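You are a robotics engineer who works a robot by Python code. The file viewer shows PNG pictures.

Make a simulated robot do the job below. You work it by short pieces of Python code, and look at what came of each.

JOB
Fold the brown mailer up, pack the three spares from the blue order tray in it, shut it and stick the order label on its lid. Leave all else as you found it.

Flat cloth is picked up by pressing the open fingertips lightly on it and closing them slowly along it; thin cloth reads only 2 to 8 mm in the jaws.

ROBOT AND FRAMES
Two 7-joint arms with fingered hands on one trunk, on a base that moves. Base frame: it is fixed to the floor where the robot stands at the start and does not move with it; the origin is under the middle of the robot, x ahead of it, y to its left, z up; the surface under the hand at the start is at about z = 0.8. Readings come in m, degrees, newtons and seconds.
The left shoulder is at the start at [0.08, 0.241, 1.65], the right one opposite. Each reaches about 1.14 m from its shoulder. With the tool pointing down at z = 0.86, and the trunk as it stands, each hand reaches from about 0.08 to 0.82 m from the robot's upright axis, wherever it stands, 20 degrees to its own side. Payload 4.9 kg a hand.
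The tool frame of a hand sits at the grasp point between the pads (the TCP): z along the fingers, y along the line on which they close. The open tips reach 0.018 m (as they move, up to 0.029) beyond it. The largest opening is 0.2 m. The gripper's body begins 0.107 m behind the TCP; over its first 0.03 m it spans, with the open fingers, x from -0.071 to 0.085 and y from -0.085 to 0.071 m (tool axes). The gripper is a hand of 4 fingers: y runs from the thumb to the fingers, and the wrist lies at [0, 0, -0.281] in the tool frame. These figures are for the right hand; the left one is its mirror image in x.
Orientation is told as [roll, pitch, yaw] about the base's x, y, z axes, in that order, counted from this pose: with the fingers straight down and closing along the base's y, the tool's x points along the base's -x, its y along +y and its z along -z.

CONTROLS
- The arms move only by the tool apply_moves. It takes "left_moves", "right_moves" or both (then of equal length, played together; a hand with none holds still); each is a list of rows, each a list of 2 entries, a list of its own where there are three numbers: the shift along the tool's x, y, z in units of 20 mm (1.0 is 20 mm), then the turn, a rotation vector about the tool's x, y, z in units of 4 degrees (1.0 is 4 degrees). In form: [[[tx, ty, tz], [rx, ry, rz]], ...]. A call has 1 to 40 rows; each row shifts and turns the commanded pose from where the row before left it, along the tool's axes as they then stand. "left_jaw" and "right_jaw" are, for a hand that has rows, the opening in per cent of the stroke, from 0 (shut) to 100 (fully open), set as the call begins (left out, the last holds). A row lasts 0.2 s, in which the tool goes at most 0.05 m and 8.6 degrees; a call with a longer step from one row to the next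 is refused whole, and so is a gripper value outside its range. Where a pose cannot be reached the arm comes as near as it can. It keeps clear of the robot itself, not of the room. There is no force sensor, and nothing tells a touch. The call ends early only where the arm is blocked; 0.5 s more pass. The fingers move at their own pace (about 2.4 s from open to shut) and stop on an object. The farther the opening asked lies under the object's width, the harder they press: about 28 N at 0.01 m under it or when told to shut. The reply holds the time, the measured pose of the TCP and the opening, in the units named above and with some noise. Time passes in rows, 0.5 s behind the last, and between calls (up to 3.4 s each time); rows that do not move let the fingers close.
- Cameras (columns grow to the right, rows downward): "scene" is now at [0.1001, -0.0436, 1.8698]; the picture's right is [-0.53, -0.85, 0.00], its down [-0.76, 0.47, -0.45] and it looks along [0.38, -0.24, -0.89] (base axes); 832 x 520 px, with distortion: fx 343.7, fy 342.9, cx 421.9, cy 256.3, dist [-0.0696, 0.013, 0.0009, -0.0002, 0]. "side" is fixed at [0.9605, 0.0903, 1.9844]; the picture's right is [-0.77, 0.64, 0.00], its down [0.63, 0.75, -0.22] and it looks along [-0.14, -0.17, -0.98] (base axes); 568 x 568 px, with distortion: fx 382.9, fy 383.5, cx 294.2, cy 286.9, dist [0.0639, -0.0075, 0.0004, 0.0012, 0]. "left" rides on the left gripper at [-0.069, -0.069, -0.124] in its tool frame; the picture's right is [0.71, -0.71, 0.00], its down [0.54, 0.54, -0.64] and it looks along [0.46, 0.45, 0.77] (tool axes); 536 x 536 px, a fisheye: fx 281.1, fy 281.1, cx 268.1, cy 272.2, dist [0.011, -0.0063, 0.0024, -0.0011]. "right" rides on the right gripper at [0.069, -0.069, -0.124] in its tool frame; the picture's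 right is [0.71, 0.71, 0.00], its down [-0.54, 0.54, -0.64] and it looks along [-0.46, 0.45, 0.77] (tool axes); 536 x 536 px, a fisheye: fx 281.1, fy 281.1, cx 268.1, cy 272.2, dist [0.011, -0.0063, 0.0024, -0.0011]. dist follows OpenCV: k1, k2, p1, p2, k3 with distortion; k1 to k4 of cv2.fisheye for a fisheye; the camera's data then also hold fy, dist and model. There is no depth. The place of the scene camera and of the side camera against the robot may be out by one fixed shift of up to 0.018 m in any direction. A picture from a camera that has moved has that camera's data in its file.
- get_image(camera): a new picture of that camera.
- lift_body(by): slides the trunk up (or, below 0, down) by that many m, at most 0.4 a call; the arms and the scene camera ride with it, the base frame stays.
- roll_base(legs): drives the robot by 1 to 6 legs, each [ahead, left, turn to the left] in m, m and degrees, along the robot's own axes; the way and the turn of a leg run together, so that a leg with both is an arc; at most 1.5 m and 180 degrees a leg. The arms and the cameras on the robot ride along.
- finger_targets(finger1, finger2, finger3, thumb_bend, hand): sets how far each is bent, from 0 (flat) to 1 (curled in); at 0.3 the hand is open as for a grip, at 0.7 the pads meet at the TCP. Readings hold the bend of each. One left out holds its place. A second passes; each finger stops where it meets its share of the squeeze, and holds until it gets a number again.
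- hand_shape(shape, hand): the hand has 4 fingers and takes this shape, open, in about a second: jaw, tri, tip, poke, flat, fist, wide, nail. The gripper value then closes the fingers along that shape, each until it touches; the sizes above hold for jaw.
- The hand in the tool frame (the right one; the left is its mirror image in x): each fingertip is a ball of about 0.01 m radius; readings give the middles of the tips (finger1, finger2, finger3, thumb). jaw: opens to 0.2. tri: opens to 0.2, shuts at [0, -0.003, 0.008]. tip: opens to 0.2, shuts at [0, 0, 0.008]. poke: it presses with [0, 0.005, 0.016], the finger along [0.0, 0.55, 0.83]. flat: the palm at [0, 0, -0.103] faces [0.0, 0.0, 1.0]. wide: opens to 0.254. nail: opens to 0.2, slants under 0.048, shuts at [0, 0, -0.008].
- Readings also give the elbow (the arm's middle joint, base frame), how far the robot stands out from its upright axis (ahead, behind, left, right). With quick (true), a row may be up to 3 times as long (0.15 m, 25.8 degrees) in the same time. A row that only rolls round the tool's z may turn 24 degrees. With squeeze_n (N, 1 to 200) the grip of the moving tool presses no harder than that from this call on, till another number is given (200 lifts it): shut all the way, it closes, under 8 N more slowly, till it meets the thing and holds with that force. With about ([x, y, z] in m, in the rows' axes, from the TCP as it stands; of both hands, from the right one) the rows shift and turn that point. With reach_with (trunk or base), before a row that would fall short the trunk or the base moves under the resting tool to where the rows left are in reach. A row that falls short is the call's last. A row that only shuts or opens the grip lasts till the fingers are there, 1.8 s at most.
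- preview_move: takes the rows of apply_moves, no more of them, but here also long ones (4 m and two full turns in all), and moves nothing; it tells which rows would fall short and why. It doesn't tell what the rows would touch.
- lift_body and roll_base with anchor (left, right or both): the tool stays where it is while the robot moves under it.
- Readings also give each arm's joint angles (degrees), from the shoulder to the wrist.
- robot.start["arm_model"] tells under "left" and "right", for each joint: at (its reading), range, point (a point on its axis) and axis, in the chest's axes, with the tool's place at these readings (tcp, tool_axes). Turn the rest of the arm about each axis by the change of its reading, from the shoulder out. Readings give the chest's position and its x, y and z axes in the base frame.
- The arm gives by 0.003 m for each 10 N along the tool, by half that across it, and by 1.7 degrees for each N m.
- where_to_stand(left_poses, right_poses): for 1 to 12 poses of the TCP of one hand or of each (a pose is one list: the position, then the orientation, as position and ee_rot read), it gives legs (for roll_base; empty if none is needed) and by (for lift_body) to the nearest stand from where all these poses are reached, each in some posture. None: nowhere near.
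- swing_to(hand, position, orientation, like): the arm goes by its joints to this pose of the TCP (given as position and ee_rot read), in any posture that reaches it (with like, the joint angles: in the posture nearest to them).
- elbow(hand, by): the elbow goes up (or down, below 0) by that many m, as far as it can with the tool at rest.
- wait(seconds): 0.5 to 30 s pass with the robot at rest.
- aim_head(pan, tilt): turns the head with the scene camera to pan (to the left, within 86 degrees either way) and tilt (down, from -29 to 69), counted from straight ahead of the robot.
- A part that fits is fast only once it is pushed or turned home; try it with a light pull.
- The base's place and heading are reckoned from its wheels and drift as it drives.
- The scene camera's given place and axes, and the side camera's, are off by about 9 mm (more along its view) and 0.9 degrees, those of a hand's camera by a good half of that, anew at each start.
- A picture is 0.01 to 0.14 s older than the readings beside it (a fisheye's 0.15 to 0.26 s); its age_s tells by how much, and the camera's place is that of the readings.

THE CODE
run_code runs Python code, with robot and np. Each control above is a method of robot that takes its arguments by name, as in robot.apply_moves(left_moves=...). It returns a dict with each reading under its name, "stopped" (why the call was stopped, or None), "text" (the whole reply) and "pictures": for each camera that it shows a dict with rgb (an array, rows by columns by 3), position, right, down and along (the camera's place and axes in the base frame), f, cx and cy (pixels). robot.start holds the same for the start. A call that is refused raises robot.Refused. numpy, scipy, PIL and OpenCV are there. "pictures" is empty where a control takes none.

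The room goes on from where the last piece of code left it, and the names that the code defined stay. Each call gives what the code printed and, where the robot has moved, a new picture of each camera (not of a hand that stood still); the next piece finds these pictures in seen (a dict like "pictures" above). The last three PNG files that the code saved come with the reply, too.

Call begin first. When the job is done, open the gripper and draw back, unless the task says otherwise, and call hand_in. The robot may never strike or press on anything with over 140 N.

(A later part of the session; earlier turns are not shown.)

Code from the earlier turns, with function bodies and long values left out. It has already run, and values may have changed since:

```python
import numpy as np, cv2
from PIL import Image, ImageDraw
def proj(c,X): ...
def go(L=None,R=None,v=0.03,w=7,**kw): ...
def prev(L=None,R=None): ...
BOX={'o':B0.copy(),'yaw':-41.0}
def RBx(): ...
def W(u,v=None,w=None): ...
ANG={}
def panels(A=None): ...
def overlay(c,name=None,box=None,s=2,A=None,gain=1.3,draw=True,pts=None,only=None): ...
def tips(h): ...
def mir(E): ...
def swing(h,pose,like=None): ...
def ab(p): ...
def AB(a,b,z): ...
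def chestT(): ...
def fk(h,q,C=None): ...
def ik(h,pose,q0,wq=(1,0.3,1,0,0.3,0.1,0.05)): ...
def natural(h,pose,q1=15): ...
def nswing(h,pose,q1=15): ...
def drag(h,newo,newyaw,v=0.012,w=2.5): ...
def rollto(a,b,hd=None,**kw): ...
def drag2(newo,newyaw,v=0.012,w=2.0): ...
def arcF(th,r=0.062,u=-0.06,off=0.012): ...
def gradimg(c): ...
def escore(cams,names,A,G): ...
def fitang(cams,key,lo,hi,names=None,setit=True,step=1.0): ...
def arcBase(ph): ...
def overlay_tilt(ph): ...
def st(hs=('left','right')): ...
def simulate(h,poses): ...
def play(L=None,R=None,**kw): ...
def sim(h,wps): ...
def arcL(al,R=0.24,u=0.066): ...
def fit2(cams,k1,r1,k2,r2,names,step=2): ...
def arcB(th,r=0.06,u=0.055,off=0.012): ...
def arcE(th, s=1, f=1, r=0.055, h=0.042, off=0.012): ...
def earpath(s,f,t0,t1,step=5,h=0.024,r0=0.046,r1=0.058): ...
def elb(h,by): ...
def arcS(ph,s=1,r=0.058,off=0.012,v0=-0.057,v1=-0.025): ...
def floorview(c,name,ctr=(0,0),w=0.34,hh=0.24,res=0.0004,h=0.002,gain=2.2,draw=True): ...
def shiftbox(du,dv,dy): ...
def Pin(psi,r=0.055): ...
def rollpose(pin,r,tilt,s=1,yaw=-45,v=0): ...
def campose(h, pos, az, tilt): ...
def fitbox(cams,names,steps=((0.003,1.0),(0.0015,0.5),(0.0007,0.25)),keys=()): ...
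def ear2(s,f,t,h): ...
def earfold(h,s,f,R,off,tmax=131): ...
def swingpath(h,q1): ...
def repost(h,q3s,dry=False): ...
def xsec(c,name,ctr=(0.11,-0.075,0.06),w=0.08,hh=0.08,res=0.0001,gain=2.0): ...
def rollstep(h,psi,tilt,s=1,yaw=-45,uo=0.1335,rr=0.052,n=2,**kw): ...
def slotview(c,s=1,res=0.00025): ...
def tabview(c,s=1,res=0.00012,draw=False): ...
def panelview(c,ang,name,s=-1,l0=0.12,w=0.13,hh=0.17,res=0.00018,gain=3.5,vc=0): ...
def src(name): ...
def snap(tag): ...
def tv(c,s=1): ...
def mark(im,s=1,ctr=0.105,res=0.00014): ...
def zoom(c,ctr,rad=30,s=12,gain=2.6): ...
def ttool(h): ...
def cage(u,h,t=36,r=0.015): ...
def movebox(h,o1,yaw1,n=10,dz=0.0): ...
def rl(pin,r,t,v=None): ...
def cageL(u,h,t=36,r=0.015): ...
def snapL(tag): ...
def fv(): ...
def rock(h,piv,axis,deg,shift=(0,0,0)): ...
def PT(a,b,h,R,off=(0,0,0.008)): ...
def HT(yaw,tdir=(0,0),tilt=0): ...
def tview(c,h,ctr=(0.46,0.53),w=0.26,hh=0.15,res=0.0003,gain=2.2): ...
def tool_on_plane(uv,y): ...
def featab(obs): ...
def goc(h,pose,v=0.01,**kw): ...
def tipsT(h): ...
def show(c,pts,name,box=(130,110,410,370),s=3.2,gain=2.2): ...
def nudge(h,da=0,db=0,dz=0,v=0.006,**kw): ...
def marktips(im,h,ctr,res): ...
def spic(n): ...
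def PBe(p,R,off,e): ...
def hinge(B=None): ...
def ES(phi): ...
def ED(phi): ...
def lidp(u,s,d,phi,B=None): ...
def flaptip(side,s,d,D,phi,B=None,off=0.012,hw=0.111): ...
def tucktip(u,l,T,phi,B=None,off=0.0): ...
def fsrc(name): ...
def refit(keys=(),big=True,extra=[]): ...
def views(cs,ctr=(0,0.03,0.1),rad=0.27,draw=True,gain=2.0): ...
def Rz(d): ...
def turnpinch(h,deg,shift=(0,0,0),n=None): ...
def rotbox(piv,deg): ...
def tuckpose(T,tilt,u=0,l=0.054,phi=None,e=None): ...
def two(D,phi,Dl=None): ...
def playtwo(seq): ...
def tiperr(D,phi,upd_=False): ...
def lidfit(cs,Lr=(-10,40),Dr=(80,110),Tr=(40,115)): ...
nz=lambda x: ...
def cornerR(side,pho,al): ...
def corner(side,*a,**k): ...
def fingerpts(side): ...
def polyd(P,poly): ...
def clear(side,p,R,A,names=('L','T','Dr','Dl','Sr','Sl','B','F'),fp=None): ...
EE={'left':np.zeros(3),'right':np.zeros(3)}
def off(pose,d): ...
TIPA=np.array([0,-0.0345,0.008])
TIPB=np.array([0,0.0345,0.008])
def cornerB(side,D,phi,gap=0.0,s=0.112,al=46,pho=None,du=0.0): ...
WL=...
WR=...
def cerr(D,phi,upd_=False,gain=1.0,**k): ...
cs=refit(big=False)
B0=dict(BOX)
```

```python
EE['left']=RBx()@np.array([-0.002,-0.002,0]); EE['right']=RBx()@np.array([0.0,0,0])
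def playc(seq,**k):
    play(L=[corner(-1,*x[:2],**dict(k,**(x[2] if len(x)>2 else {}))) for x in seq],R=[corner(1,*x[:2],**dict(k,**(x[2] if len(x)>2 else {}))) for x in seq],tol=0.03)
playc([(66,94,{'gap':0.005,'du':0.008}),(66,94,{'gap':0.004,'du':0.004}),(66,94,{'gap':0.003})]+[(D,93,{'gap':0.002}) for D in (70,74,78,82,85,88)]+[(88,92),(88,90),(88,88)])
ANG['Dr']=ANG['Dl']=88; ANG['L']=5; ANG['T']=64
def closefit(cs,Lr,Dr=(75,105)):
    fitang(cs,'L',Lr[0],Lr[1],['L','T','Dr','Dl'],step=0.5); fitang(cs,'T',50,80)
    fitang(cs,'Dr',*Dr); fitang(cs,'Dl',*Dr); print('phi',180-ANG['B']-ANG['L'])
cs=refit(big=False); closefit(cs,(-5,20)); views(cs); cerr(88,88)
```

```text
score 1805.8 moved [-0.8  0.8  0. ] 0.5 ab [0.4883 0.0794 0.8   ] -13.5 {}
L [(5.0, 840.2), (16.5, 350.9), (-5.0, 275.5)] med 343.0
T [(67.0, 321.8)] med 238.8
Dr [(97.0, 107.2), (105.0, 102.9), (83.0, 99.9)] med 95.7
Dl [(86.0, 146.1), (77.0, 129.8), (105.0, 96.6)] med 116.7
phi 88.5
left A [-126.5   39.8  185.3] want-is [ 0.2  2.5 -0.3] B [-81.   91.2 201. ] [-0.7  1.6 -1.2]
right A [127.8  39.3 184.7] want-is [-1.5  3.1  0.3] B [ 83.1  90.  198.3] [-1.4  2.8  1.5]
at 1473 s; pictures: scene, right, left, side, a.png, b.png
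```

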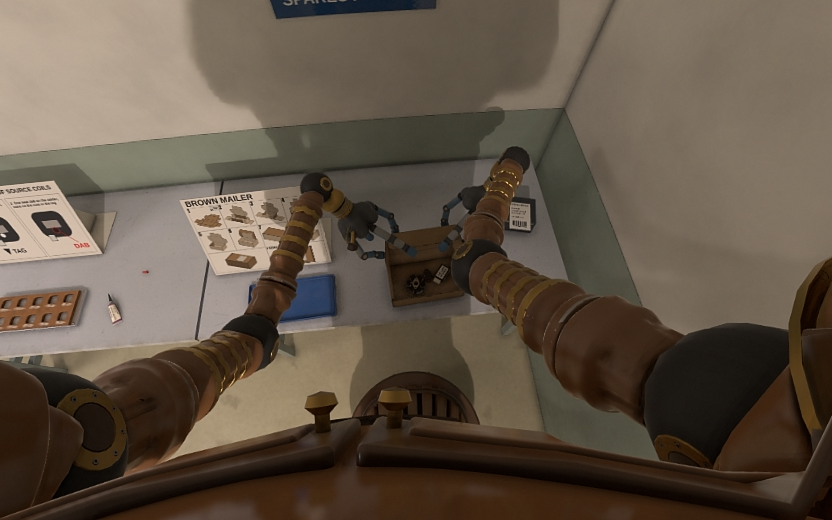

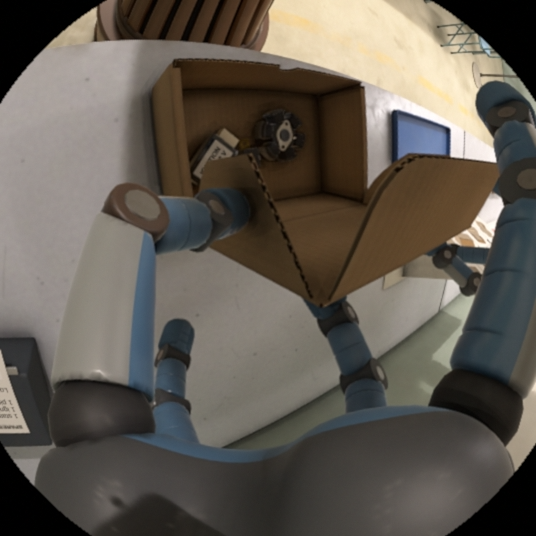

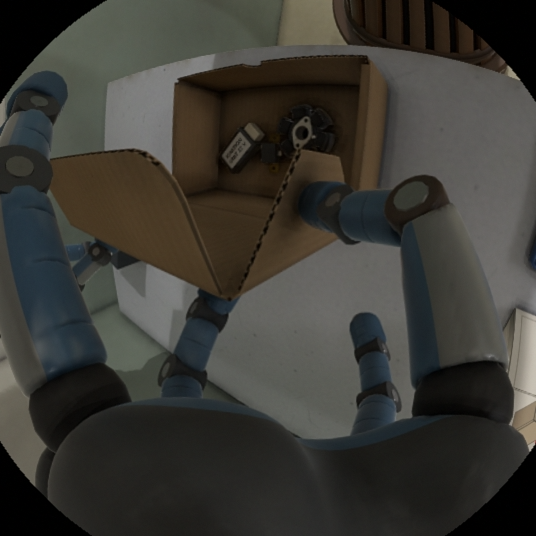

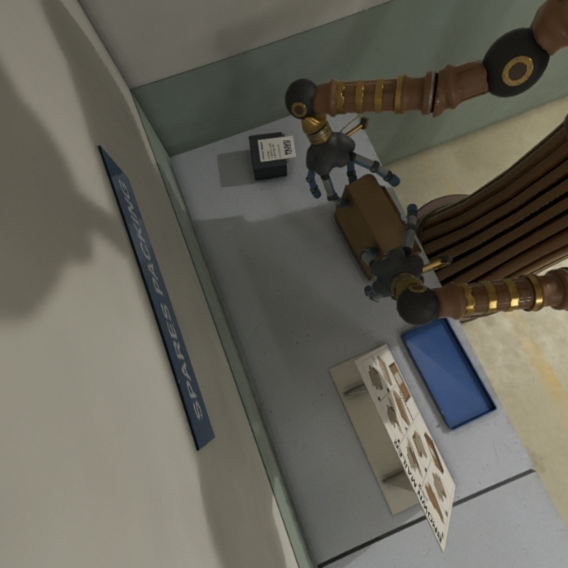

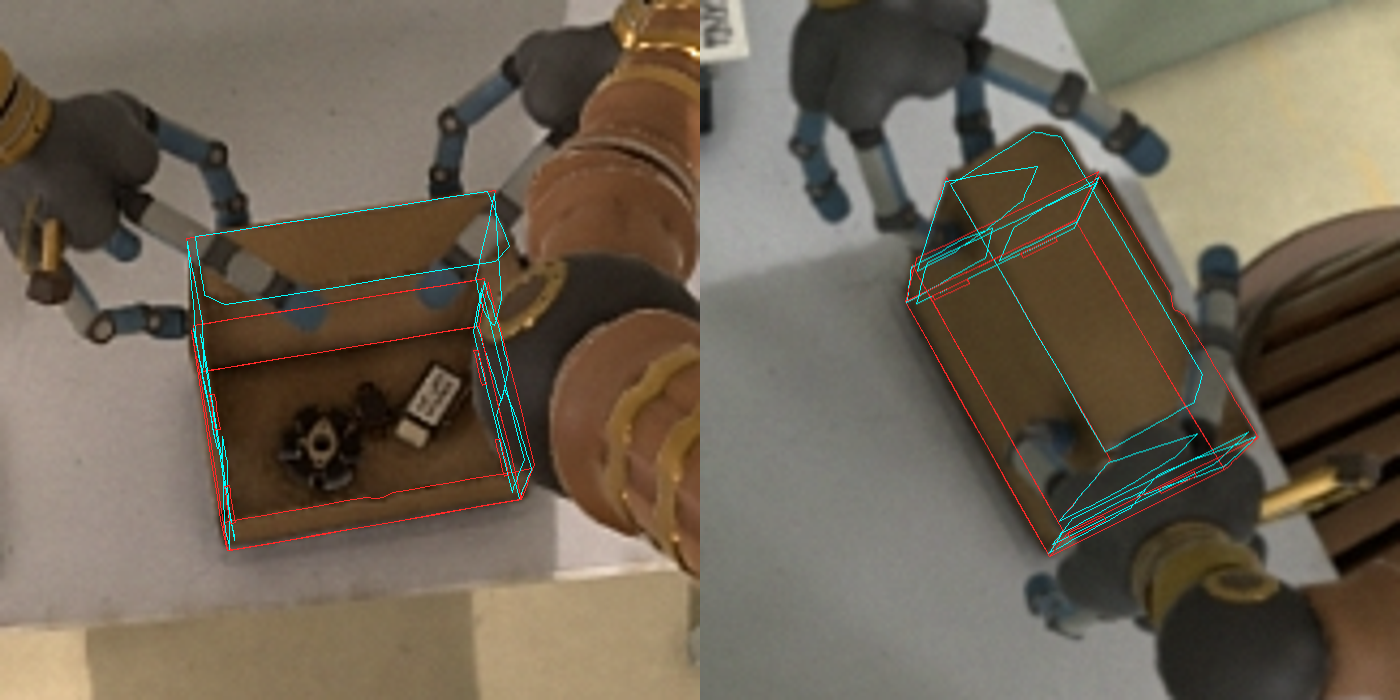

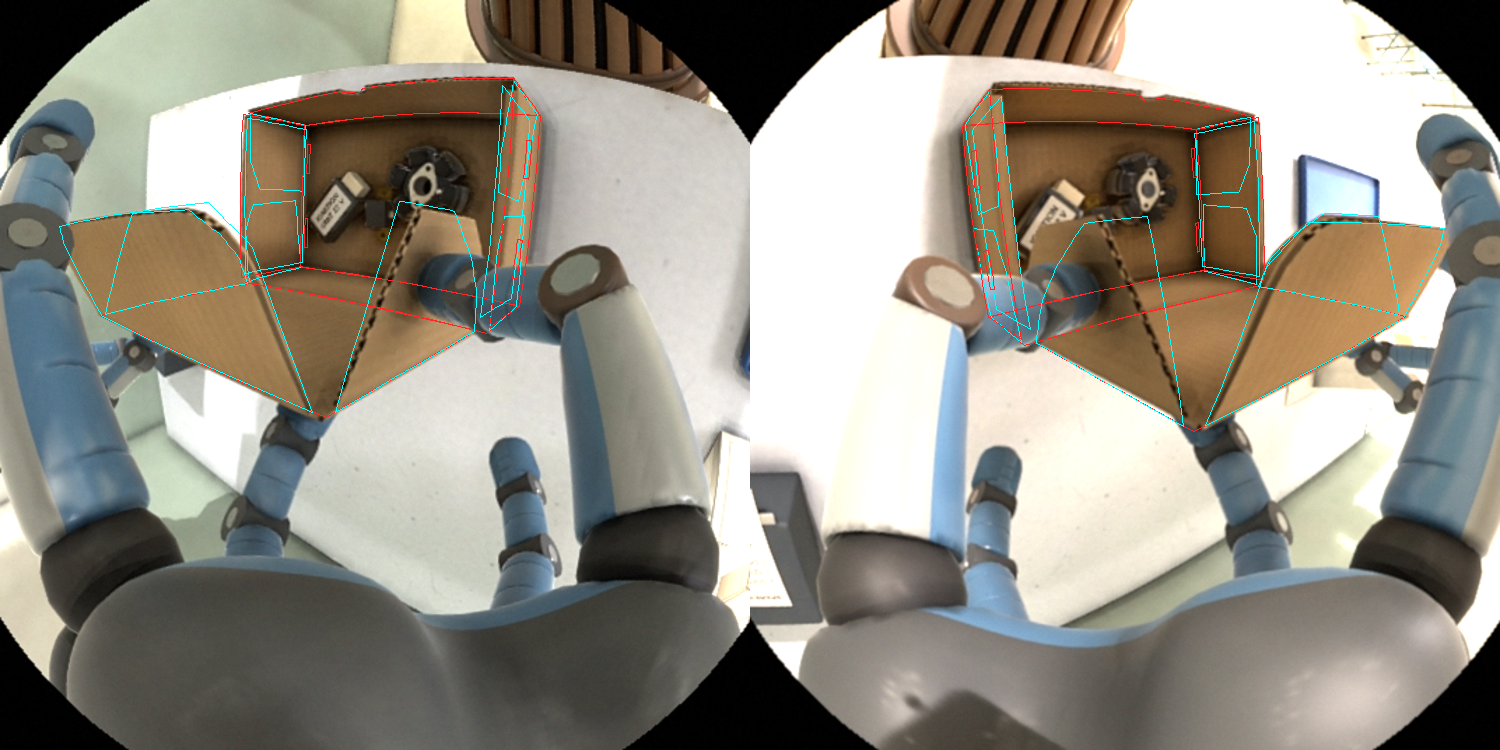

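```python
def flapview(cs,name='c.png',Ds=(80,85,90,95,100),boxes=((200,120,400,320),(160,120,360,320)),s=3.6):
    ims=[]
    for c,key,box in ((cs[2],'Dl',boxes[0]),(cs[3],'Dr',boxes[1])):
        im=Image.fromarray(overlay(c,None,box,s,gain=2.4,only=['L','I'+key[1]])); d=ImageDraw.Draw(im)
        for D in Ds:
            p=panels({key:D})[key]
            for k in (3,4):
                x,y=(proj(c,W(p[k]))+0.5-np.array(box[:2]))*s; d.ellipse([x-2,y-2,x+2,y+2],fill=(255,255,0) if D!=90 else (255,0,255))
            d.text((x-6,y-14),str(D),fill=(255,255,0))
        ims.append(np.array(im))
    Image.fromarray(np.hstack(ims)).save(name)
flapview(cs)
```

```text
at 1473 s; pictures: c.png
```

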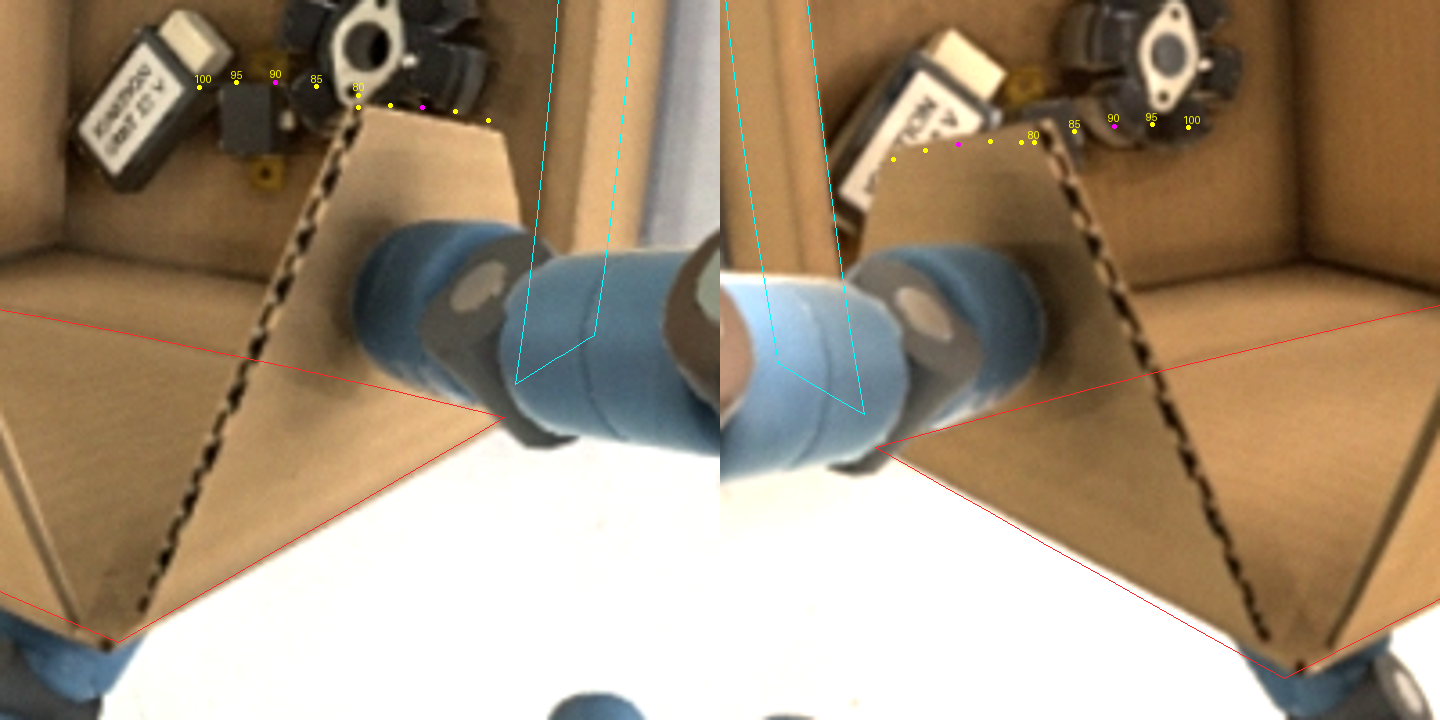

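```python
playc([(88,88,{'du':-0.002}),(88,88,{'du':-0.004}),(88,88,{'du':-0.006}),(90,87,{'du':-0.006})])
ANG['Dr']=ANG['Dl']=90
cs=refit(big=False); fitang(cs,'L',-5,20,['L','T'],step=0.5); flapview(cs); cerr(90,87,du=-0.006)
```

```text
score 1733.0 moved [ 0.  -1.5  0. ] 0.0 ab [0.4868 0.0793 0.8   ] -13.5 {}
L [(5.0, 598.5), (15.5, 169.3), (-5.0, 141.1)] med 154.7
left A [-121.1   39.6  183.6] want-is [2.1 0.7 0.8] B [-76.4  91.6 199. ] [ 2.1 -0.9  0.6]
right A [120.   40.7 184.2] want-is [-1.  -0.3  0.3] B [ 73.7  92.1 198.5] [ 0.6 -1.3  1.2]
at 1474 s; pictures: scene, right, left, side, c.png
```

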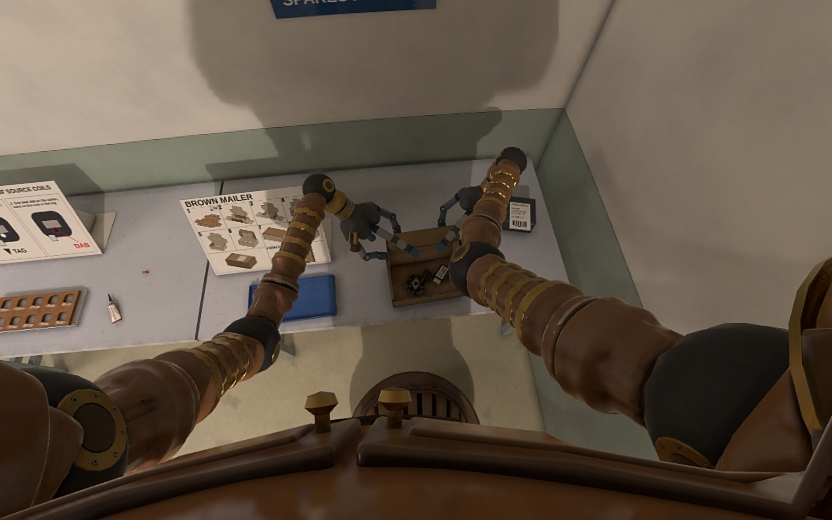

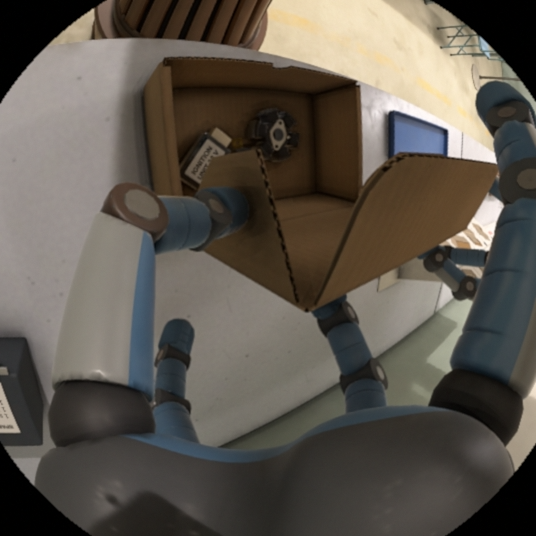

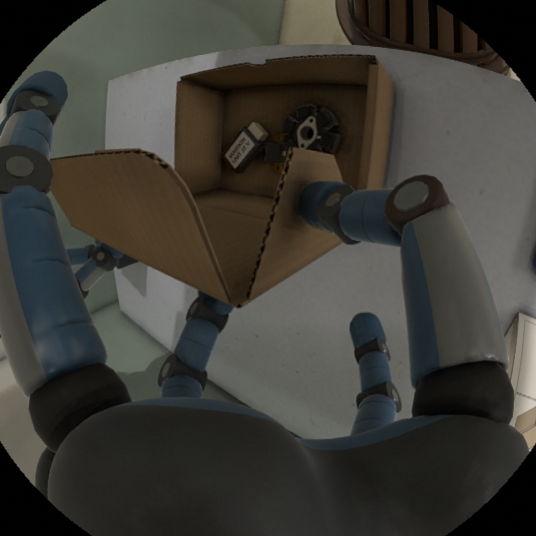

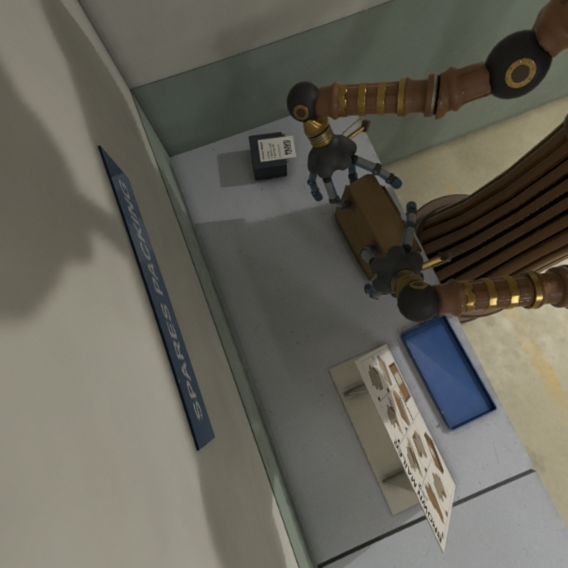

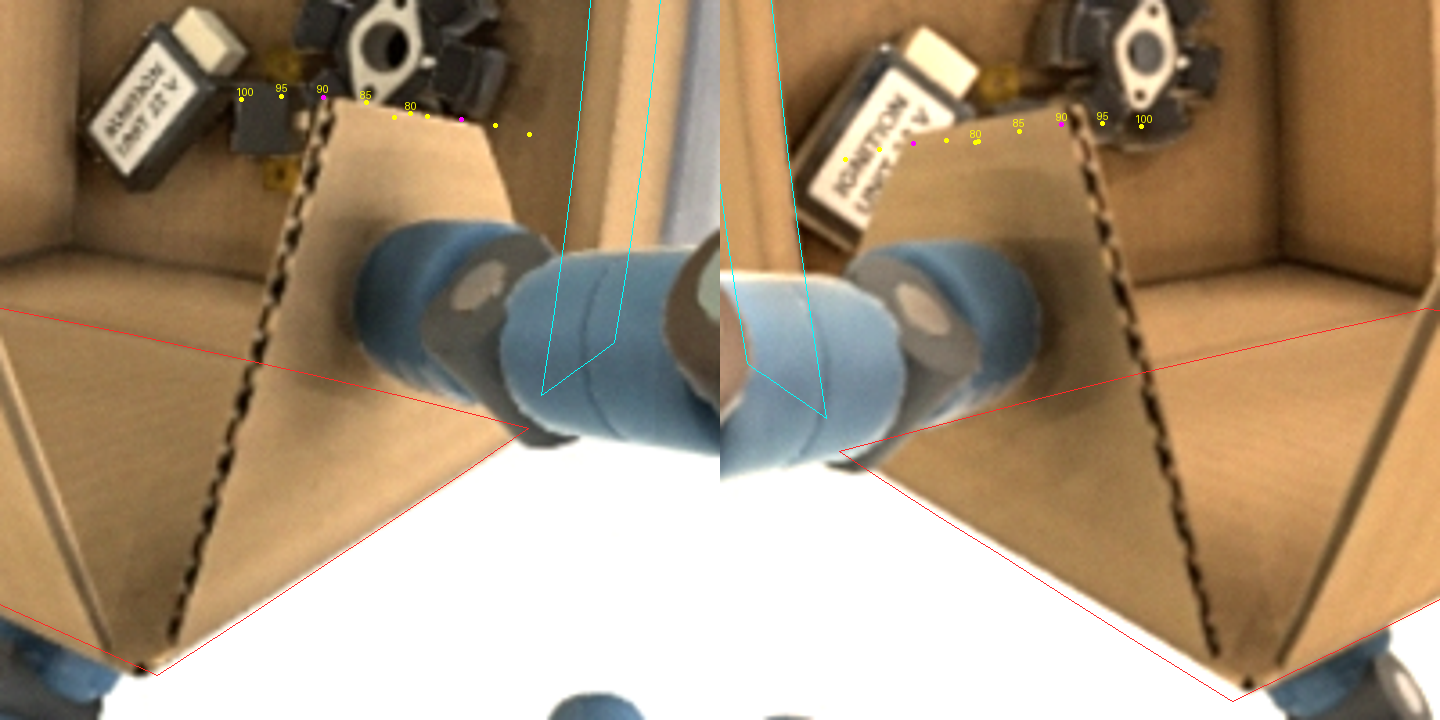

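```python
EE['left']=EE['left']+RBx()@np.array([0.0025,0,0])
playc([(92,87),(93,86)]+[(93,p) for p in (84,82,80,78,76,74,72)],du=-0.006)
ANG['Dr']=ANG['Dl']=93; ANG['L']=20
cs=refit(big=False); fitang(cs,'L',5,35,['L','T'],step=0.5); flapview(cs); views(cs); cerr(93,72,du=-0.006)
```

```text
score 1491.8 moved [ 0.  -1.5  0. ] -0.5 ab [0.4853 0.0791 0.8   ] -14.0 {}
L [(18.5, 425.4), (5.0, 102.0), (8.5, 100.8)] med 99.8
left A [-115.9   10.4  172.3] want-is [-1.   2.3  0.5] B [-70.4  61.2 194.1] [-1.9 -0.2 -0.3]
right A [117.4  13.5 172.4] want-is [-0.5 -0.9  0.4] B [ 71.8  62.6 193.6] [ 0.4 -1.7  0.2]
at 1477 s; pictures: scene, right, left, side, c.png, a.png, b.png
```

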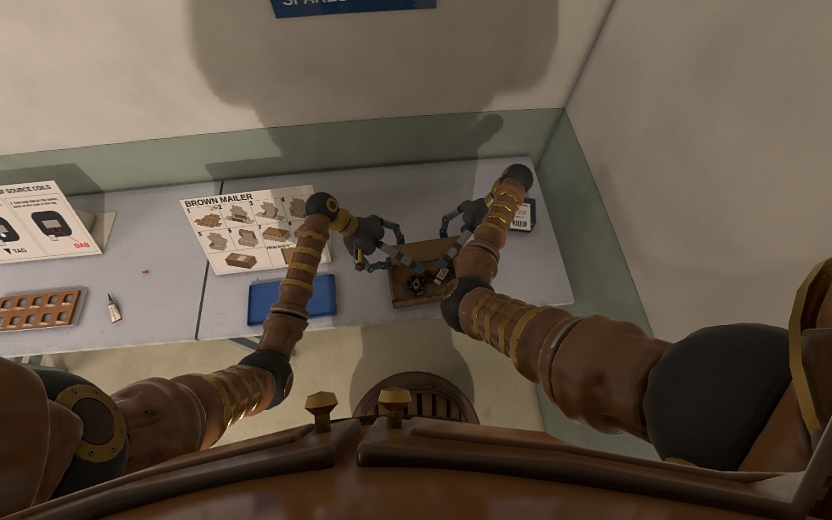

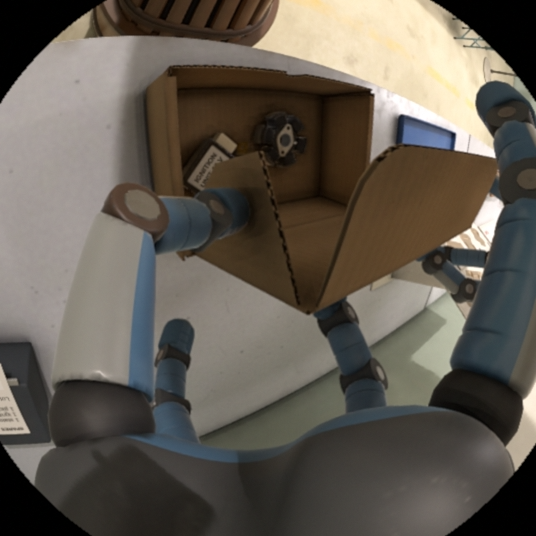

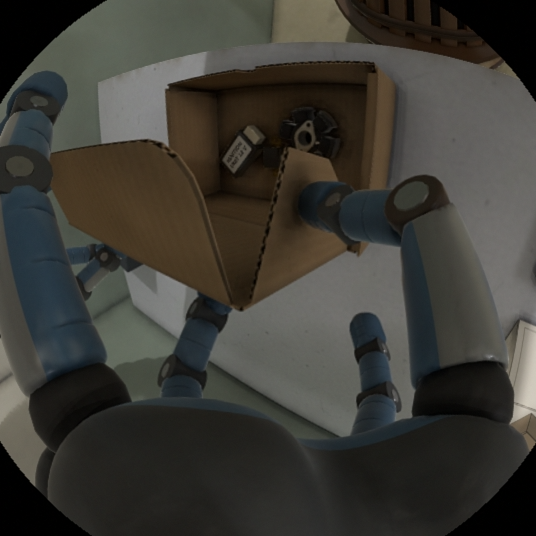

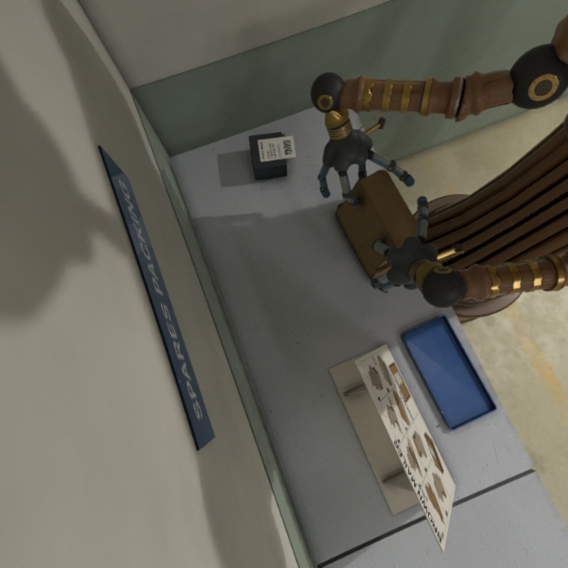

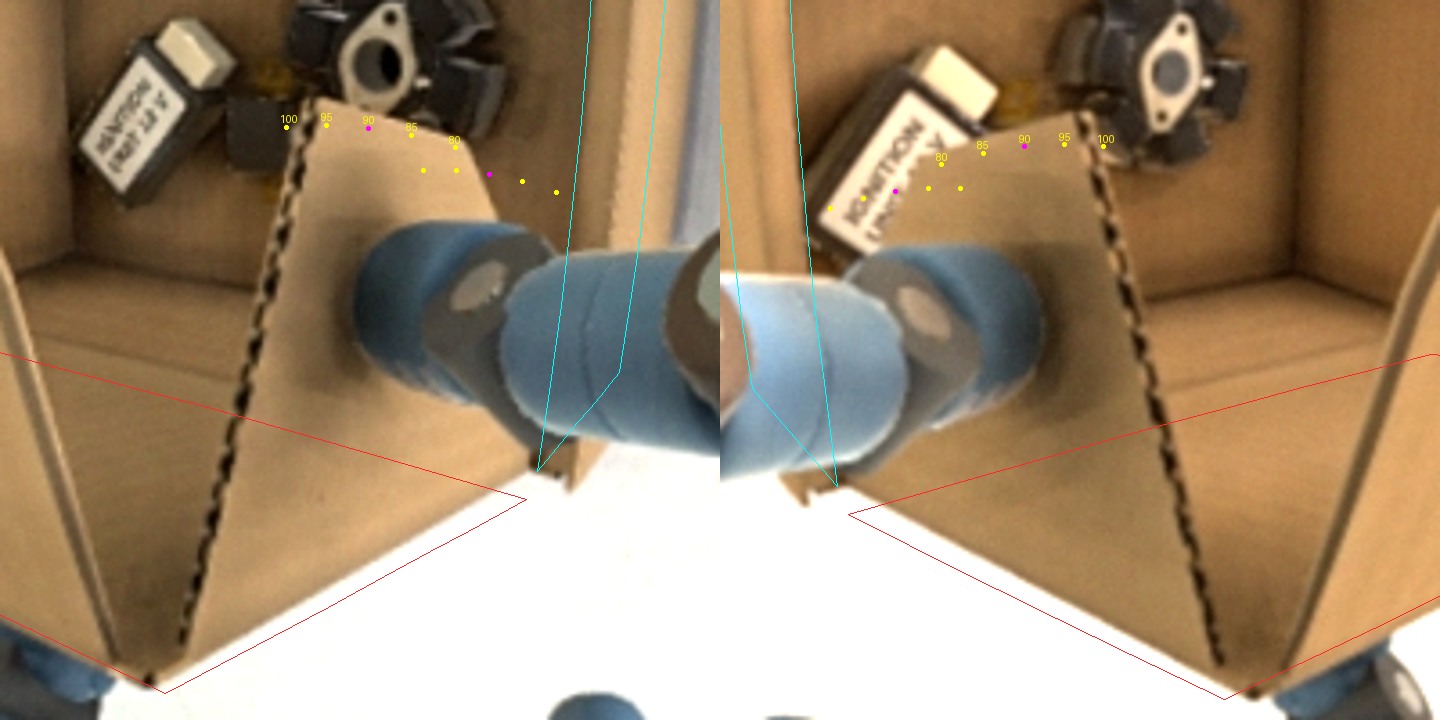

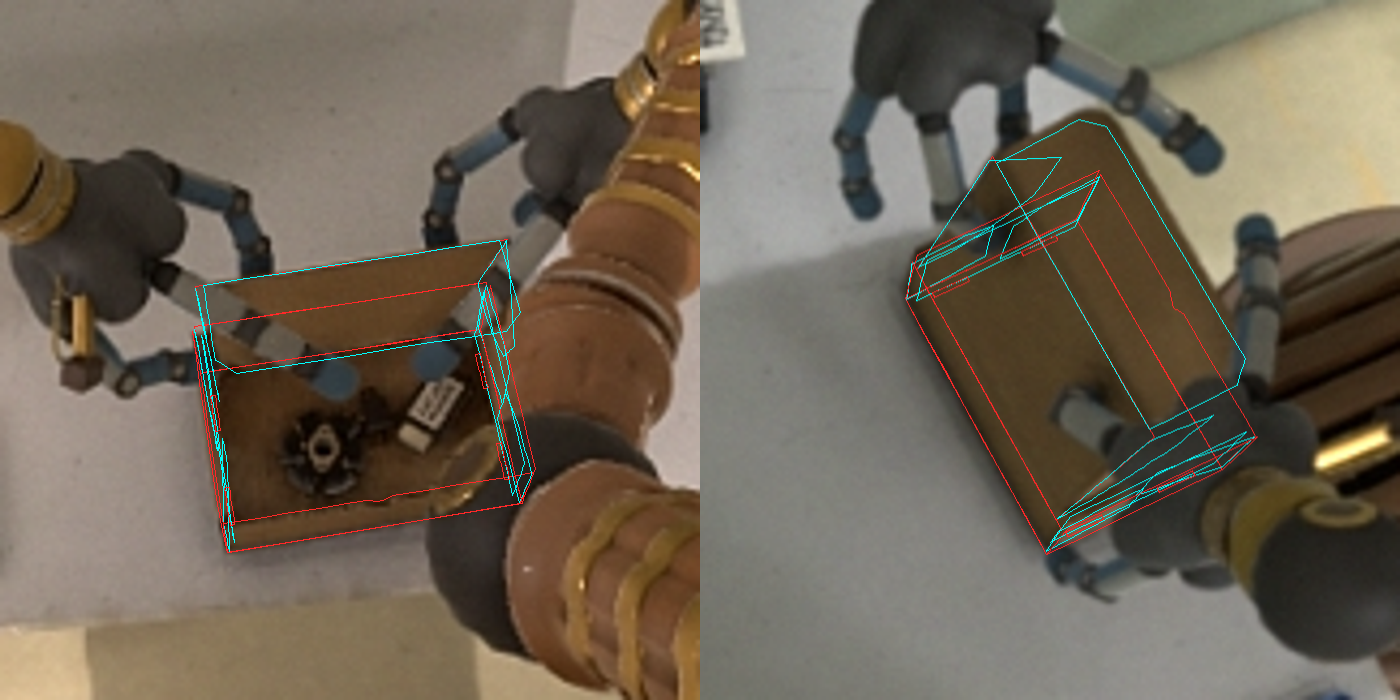

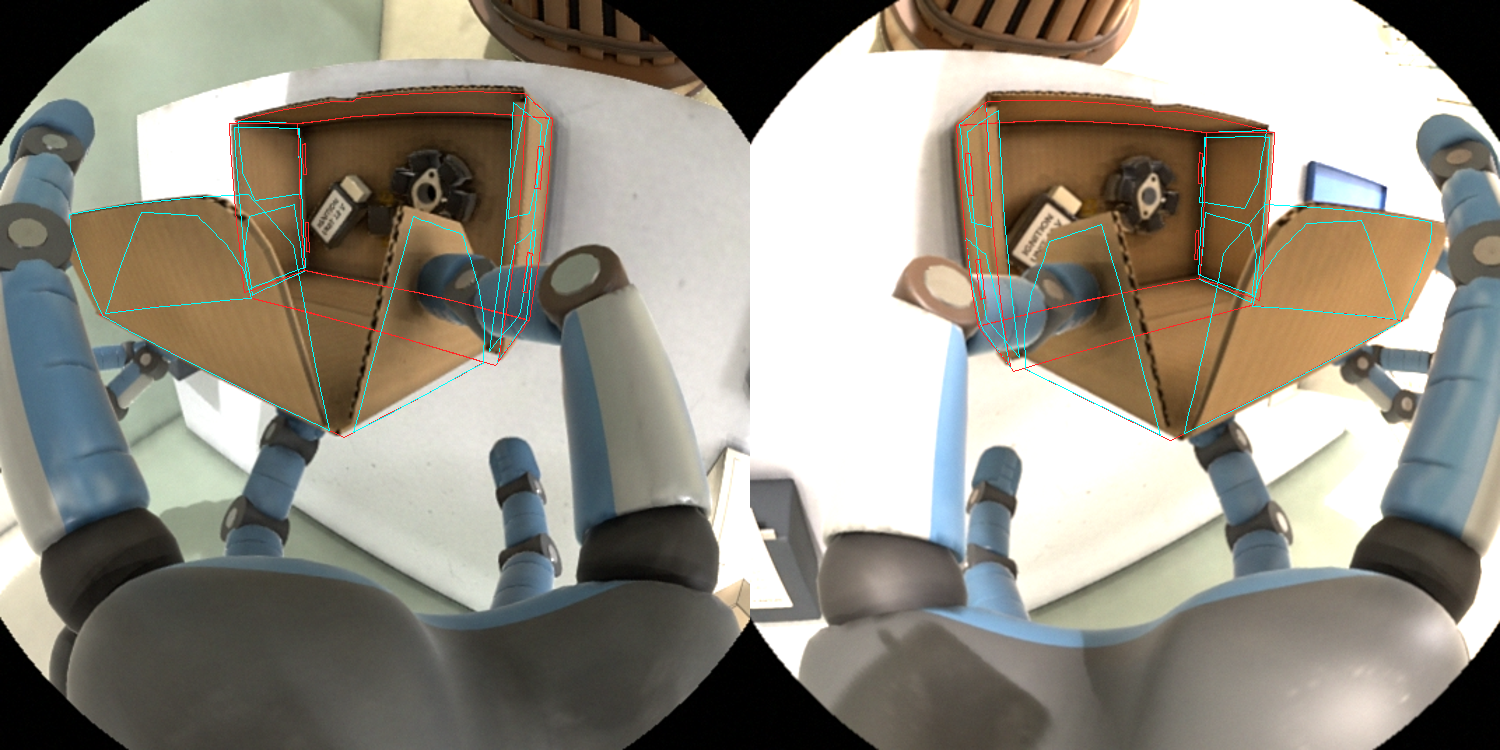

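```python
def fitBL(cs,Bs=np.arange(85,95.1,1.0),phis=None,names=('L','T','B')):
    G=[gradimg(c) for c in cs]; p0=180-ANG['B']-ANG['L']; res=[]
    for B in Bs:
        for p in (phis if phis is not None else np.arange(p0-8,p0+8.1,1.0)):
            res.append((escore(cs,list(names),{'B':B,'L':180-B-p},G),B,p))
    res.sort(reverse=True); print([(round(a),b,c) for a,b,c in res[:4]])
    ANG['B']=float(res[0][1]); ANG['L']=float(180-res[0][1]-res[0][2]); return res[0][2]
fitBL(cs); print(ANG); fitang(cs,'T',50,80); cerr(93,74,du=-0.006)
ANG['B']=90.0
playc([(93,p) for p in (73,71,69,67,65,63,61,59,57,55)],du=-0.006)
ANG['L']=180-90-57
cs=refit(big=False); fitBL(cs); flapview(cs); views(cs); cerr(93,55,du=-0.006); st()
```

```text
[(805, np.float64(93.0), np.float64(78.0)), (754, np.float64(95.0), np.float64(79.0)), (741, np.float64(94.0), np.float64(78.0)), (731, np.float64(91.0), np.float64(77.0))]
{'F': 89.0, 'B': 93.0, 'L': 9.0, 'eBr': 87, 'eFr': 92, 'Sr': 90, 'Ir': 180, 'eBl': 92.0, 'eFl': 97.0, 'Sl': 90, 'Il': 180, 'Dr': 93, 'Dl': 93, 'T': 67.0}
T [(67.0, 320.1)] med 241.6
left A [-115.9   10.4  172.3] want-is [-1.  -3.4  2.5] B [-70.4  61.2 194.1] [-1.9 -5.6  0.9]
right A [117.4  13.5 172.4] want-is [-0.4 -6.5  2.4] B [ 71.8  62.6 193.6] [ 0.5 -7.   1.5]
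score 1427.4 moved [ -0.  -11.3   0. ] 0.0 ab [0.474  0.0784 0.8   ] -14.0 {}
[(871, np.float64(93.0), np.float64(63.0)), (864, np.float64(95.0), np.float64(64.0)), (821, np.float64(94.0), np.float64(63.0)), (775, np.float64(94.0), np.float64(64.0))]
left A [-115.    -9.4  150.6] want-is [ -1.9 -13.5   0.8] B [-69.4  37.9 179. ] [ -2.9 -15.7  -0.4]
right A [117.2  -9.4 152.6] want-is [ -0.3 -13.5  -1.2] B [ 72.1  36.8 180.2] [  0.2 -14.6  -1.5]
L tcpB [-0.0973  0.0146  0.1718] err [ 1.2  1.1 -0. ] [ 0.  -0.4  0.1] w 0.131 q [ 32  -1 -39  90  32 -84 -39] elb ab [0.07 0.4  1.26]
   tips [[-28, -91, 234], [-69, 38, 179], [-146, 92, 125], [-115, -9, 151]] [0.0, 0.59, 0.33, 0.6]
R tcpB [0.099  0.0142 0.1732] err [-0.  -1.3  1.4] [-0.3  0.  -0.2] w 0.1299 q [ -52   22   85   81    3 -105  -84] elb ab [0.16 0.03 1.29]
   tips [[31, -89, 235], [72, 37, 180], [148, 91, 127], [117, -9, 153]] [0.07, 0.6, 0.33, 0.6]
at 1480 s; pictures: scene, right, left, side, c.png, a.png, b.png
```

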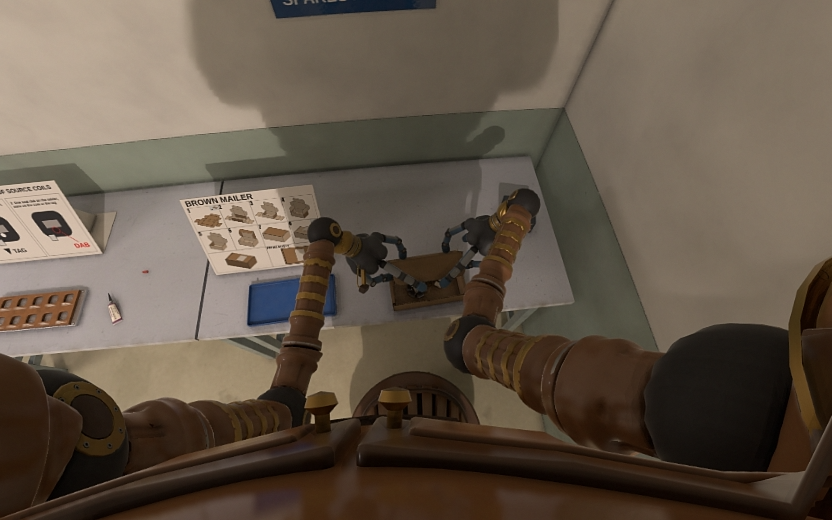

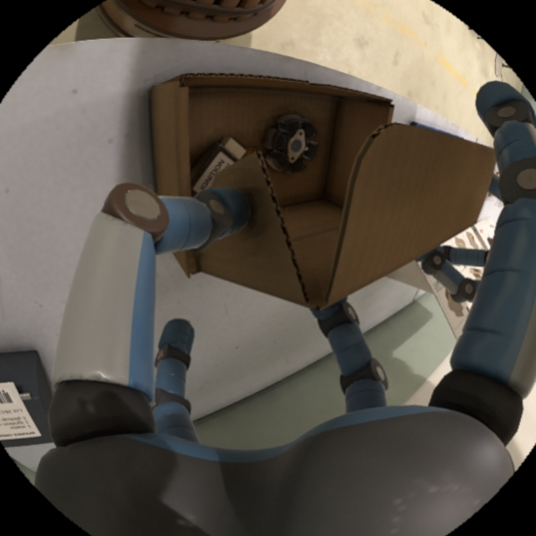

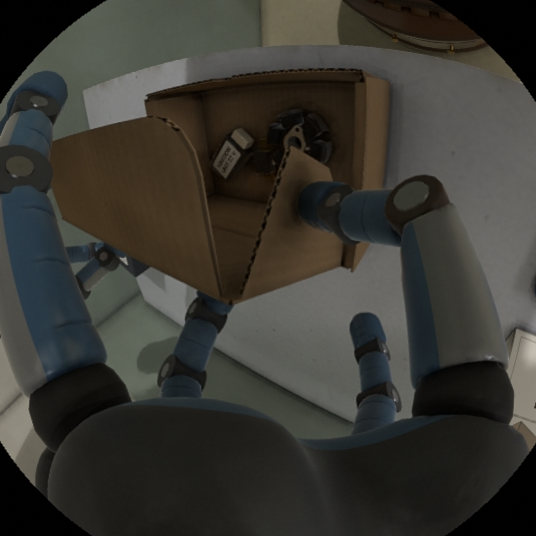

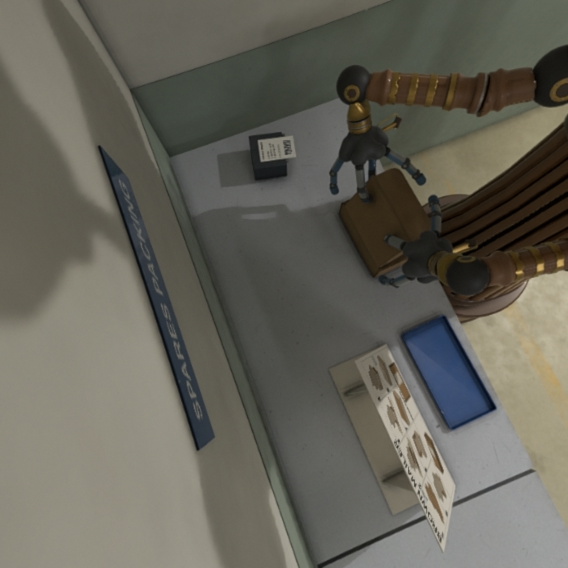

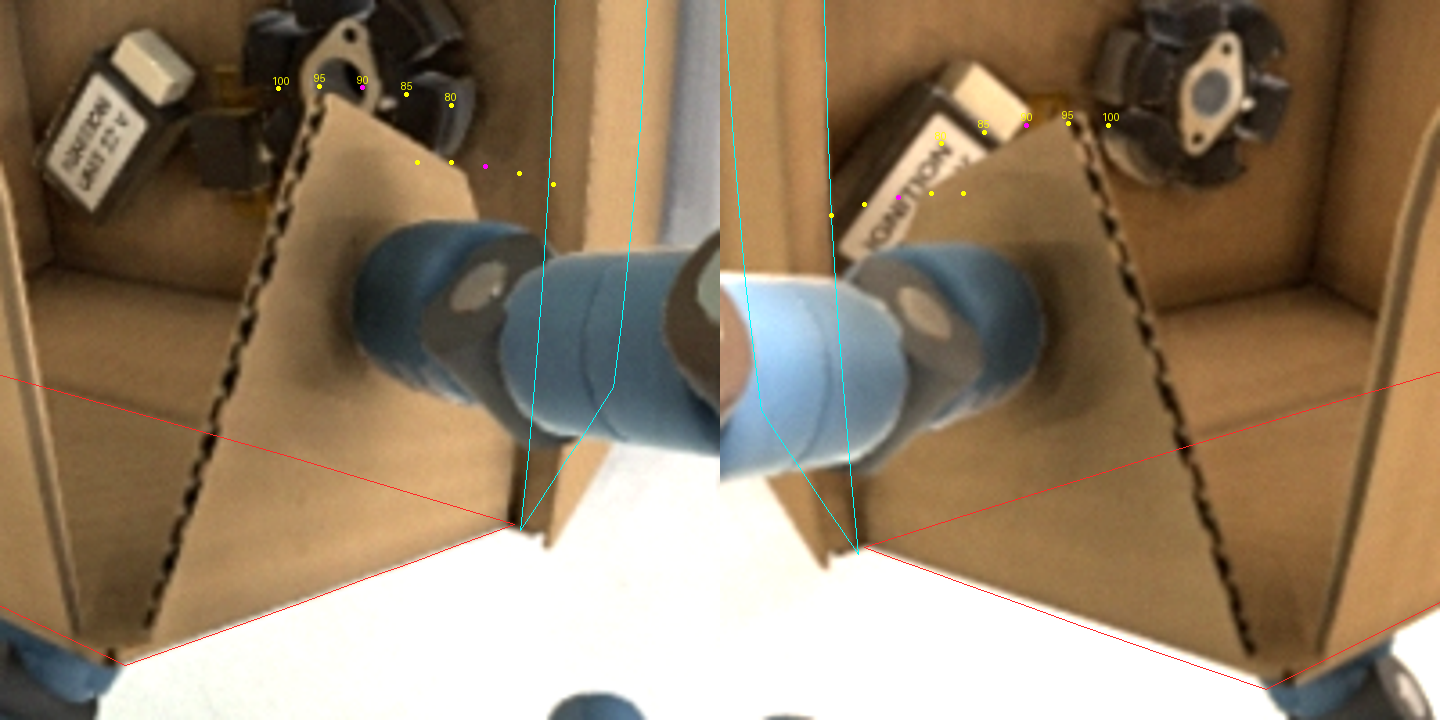

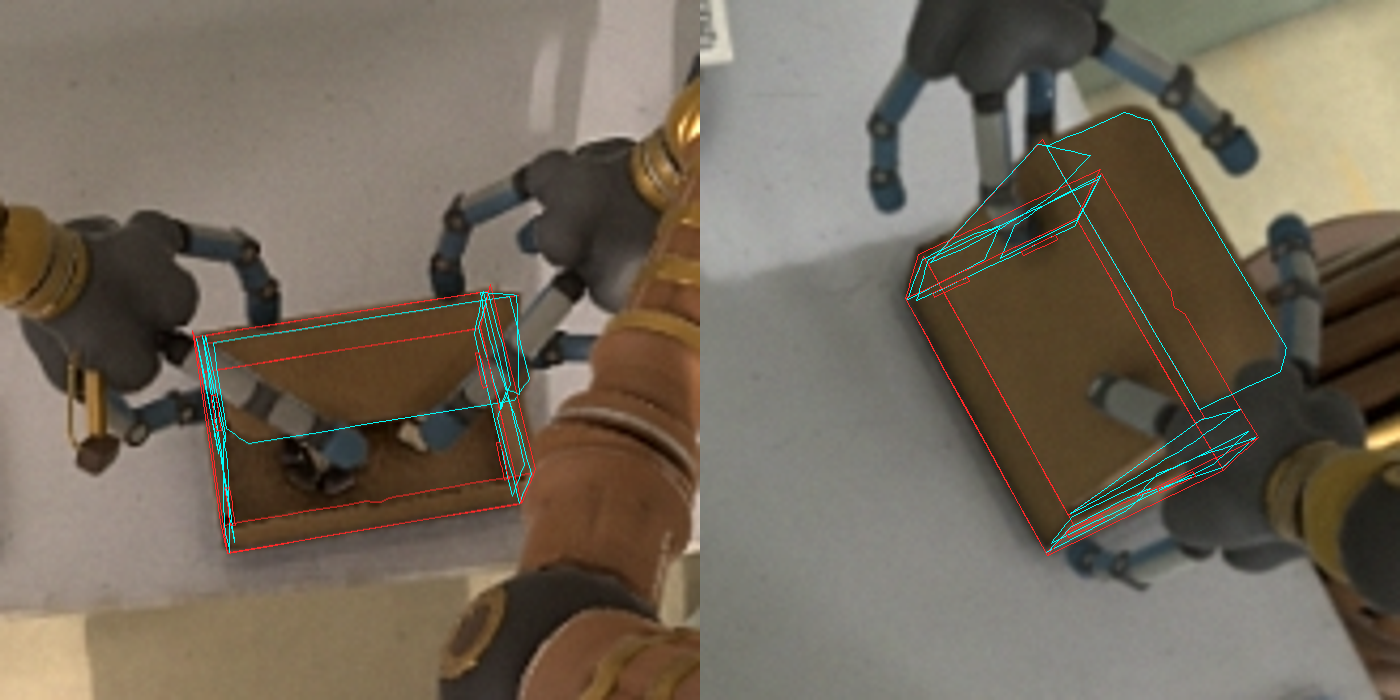

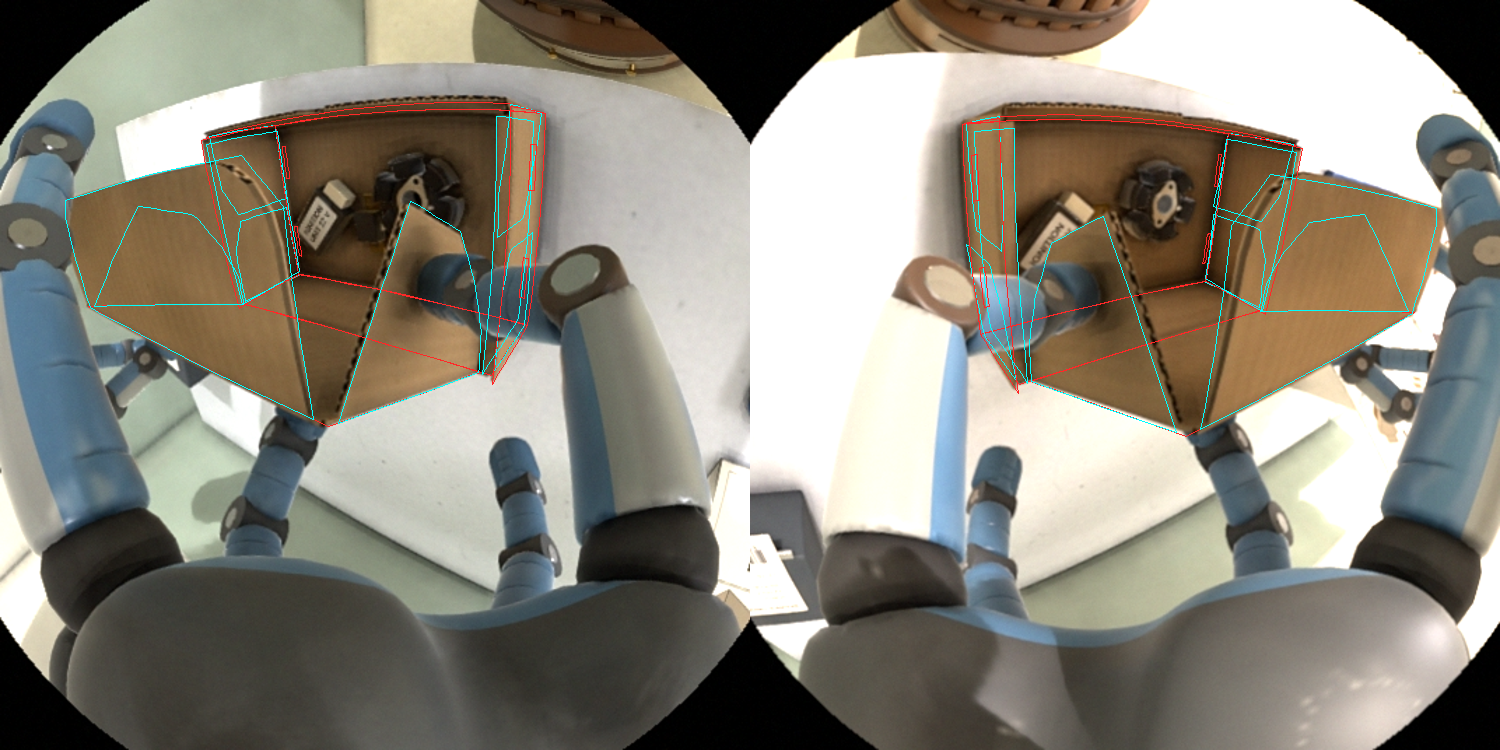

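```python
EE['left']=RBx()@np.array([0.0,0,0]); EE['right']=np.zeros(3)
cerr(93,61,du=-0.006)
playc([(93,p) for p in (60,58,56,54,52,50,48,46,44)],du=-0.006)
ANG['L']=180-93-47
cs=refit(big=False); fitBL(cs); flapview(cs); views(cs); cerr(93,44,du=-0.006); st()
```

```text
left A [-115.    -9.4  150.6] want-is [-1.9 -4.9  9.2] B [-69.4  37.9 179. ] [-2.9 -6.   5.9]
right A [117.2  -9.4 152.6] want-is [-0.3 -4.9  7.3] B [ 72.1  36.8 180.2] [ 0.2 -4.8  4.8]
score 982.3 moved [ 2.3 -3.6  0. ] -1.0 ab [0.4705 0.0759 0.8   ] -15.0 {}
[(495, np.float64(87.0), np.float64(48.0)), (475, np.float64(88.0), np.float64(48.0)), (468, np.float64(90.0), np.float64(49.0)), (466, np.float64(91.0), np.float64(49.0))]
left A [-119.1  -35.8  133.5] want-is [2.1 8.3 0.4] B [-73.9   9.4 165.7] [ 1.6  5.5 -0.8]
right A [116.  -31.5 133.6] want-is [1.  3.9 0.3] B [ 69.2  12.  165.8] [ 3.1  3.  -0.9]
L tcpB [-0.1016 -0.0135  0.1566] err [-0.6 -0.4  0.5] [-0.1 -0.2 -0.2] w 0.1311 q [ 37  -9 -39  94  28 -81 -47] elb ab [0.02 0.37 1.25]
   tips [[-31, -124, 209], [-74, 9, 166], [-152, 66, 117], [-119, -36, 134]] [0.0, 0.59, 0.33, 0.6]
R tcpB [ 0.0974 -0.0101  0.1562] err [ 0.4 -0.4  0.1] [-0.2 -0.  -0.2] w 0.1299 q [ -66   18   98   86   10 -102  -86] elb ab [0.11 0.03 1.28]
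   tips [[31, -119, 209], [69, 12, 166], [145, 71, 117], [116, -31, 134]] [0.07, 0.59, 0.33, 0.6]
at 1483 s; pictures: scene, right, left, side, c.png, a.png, b.png
```

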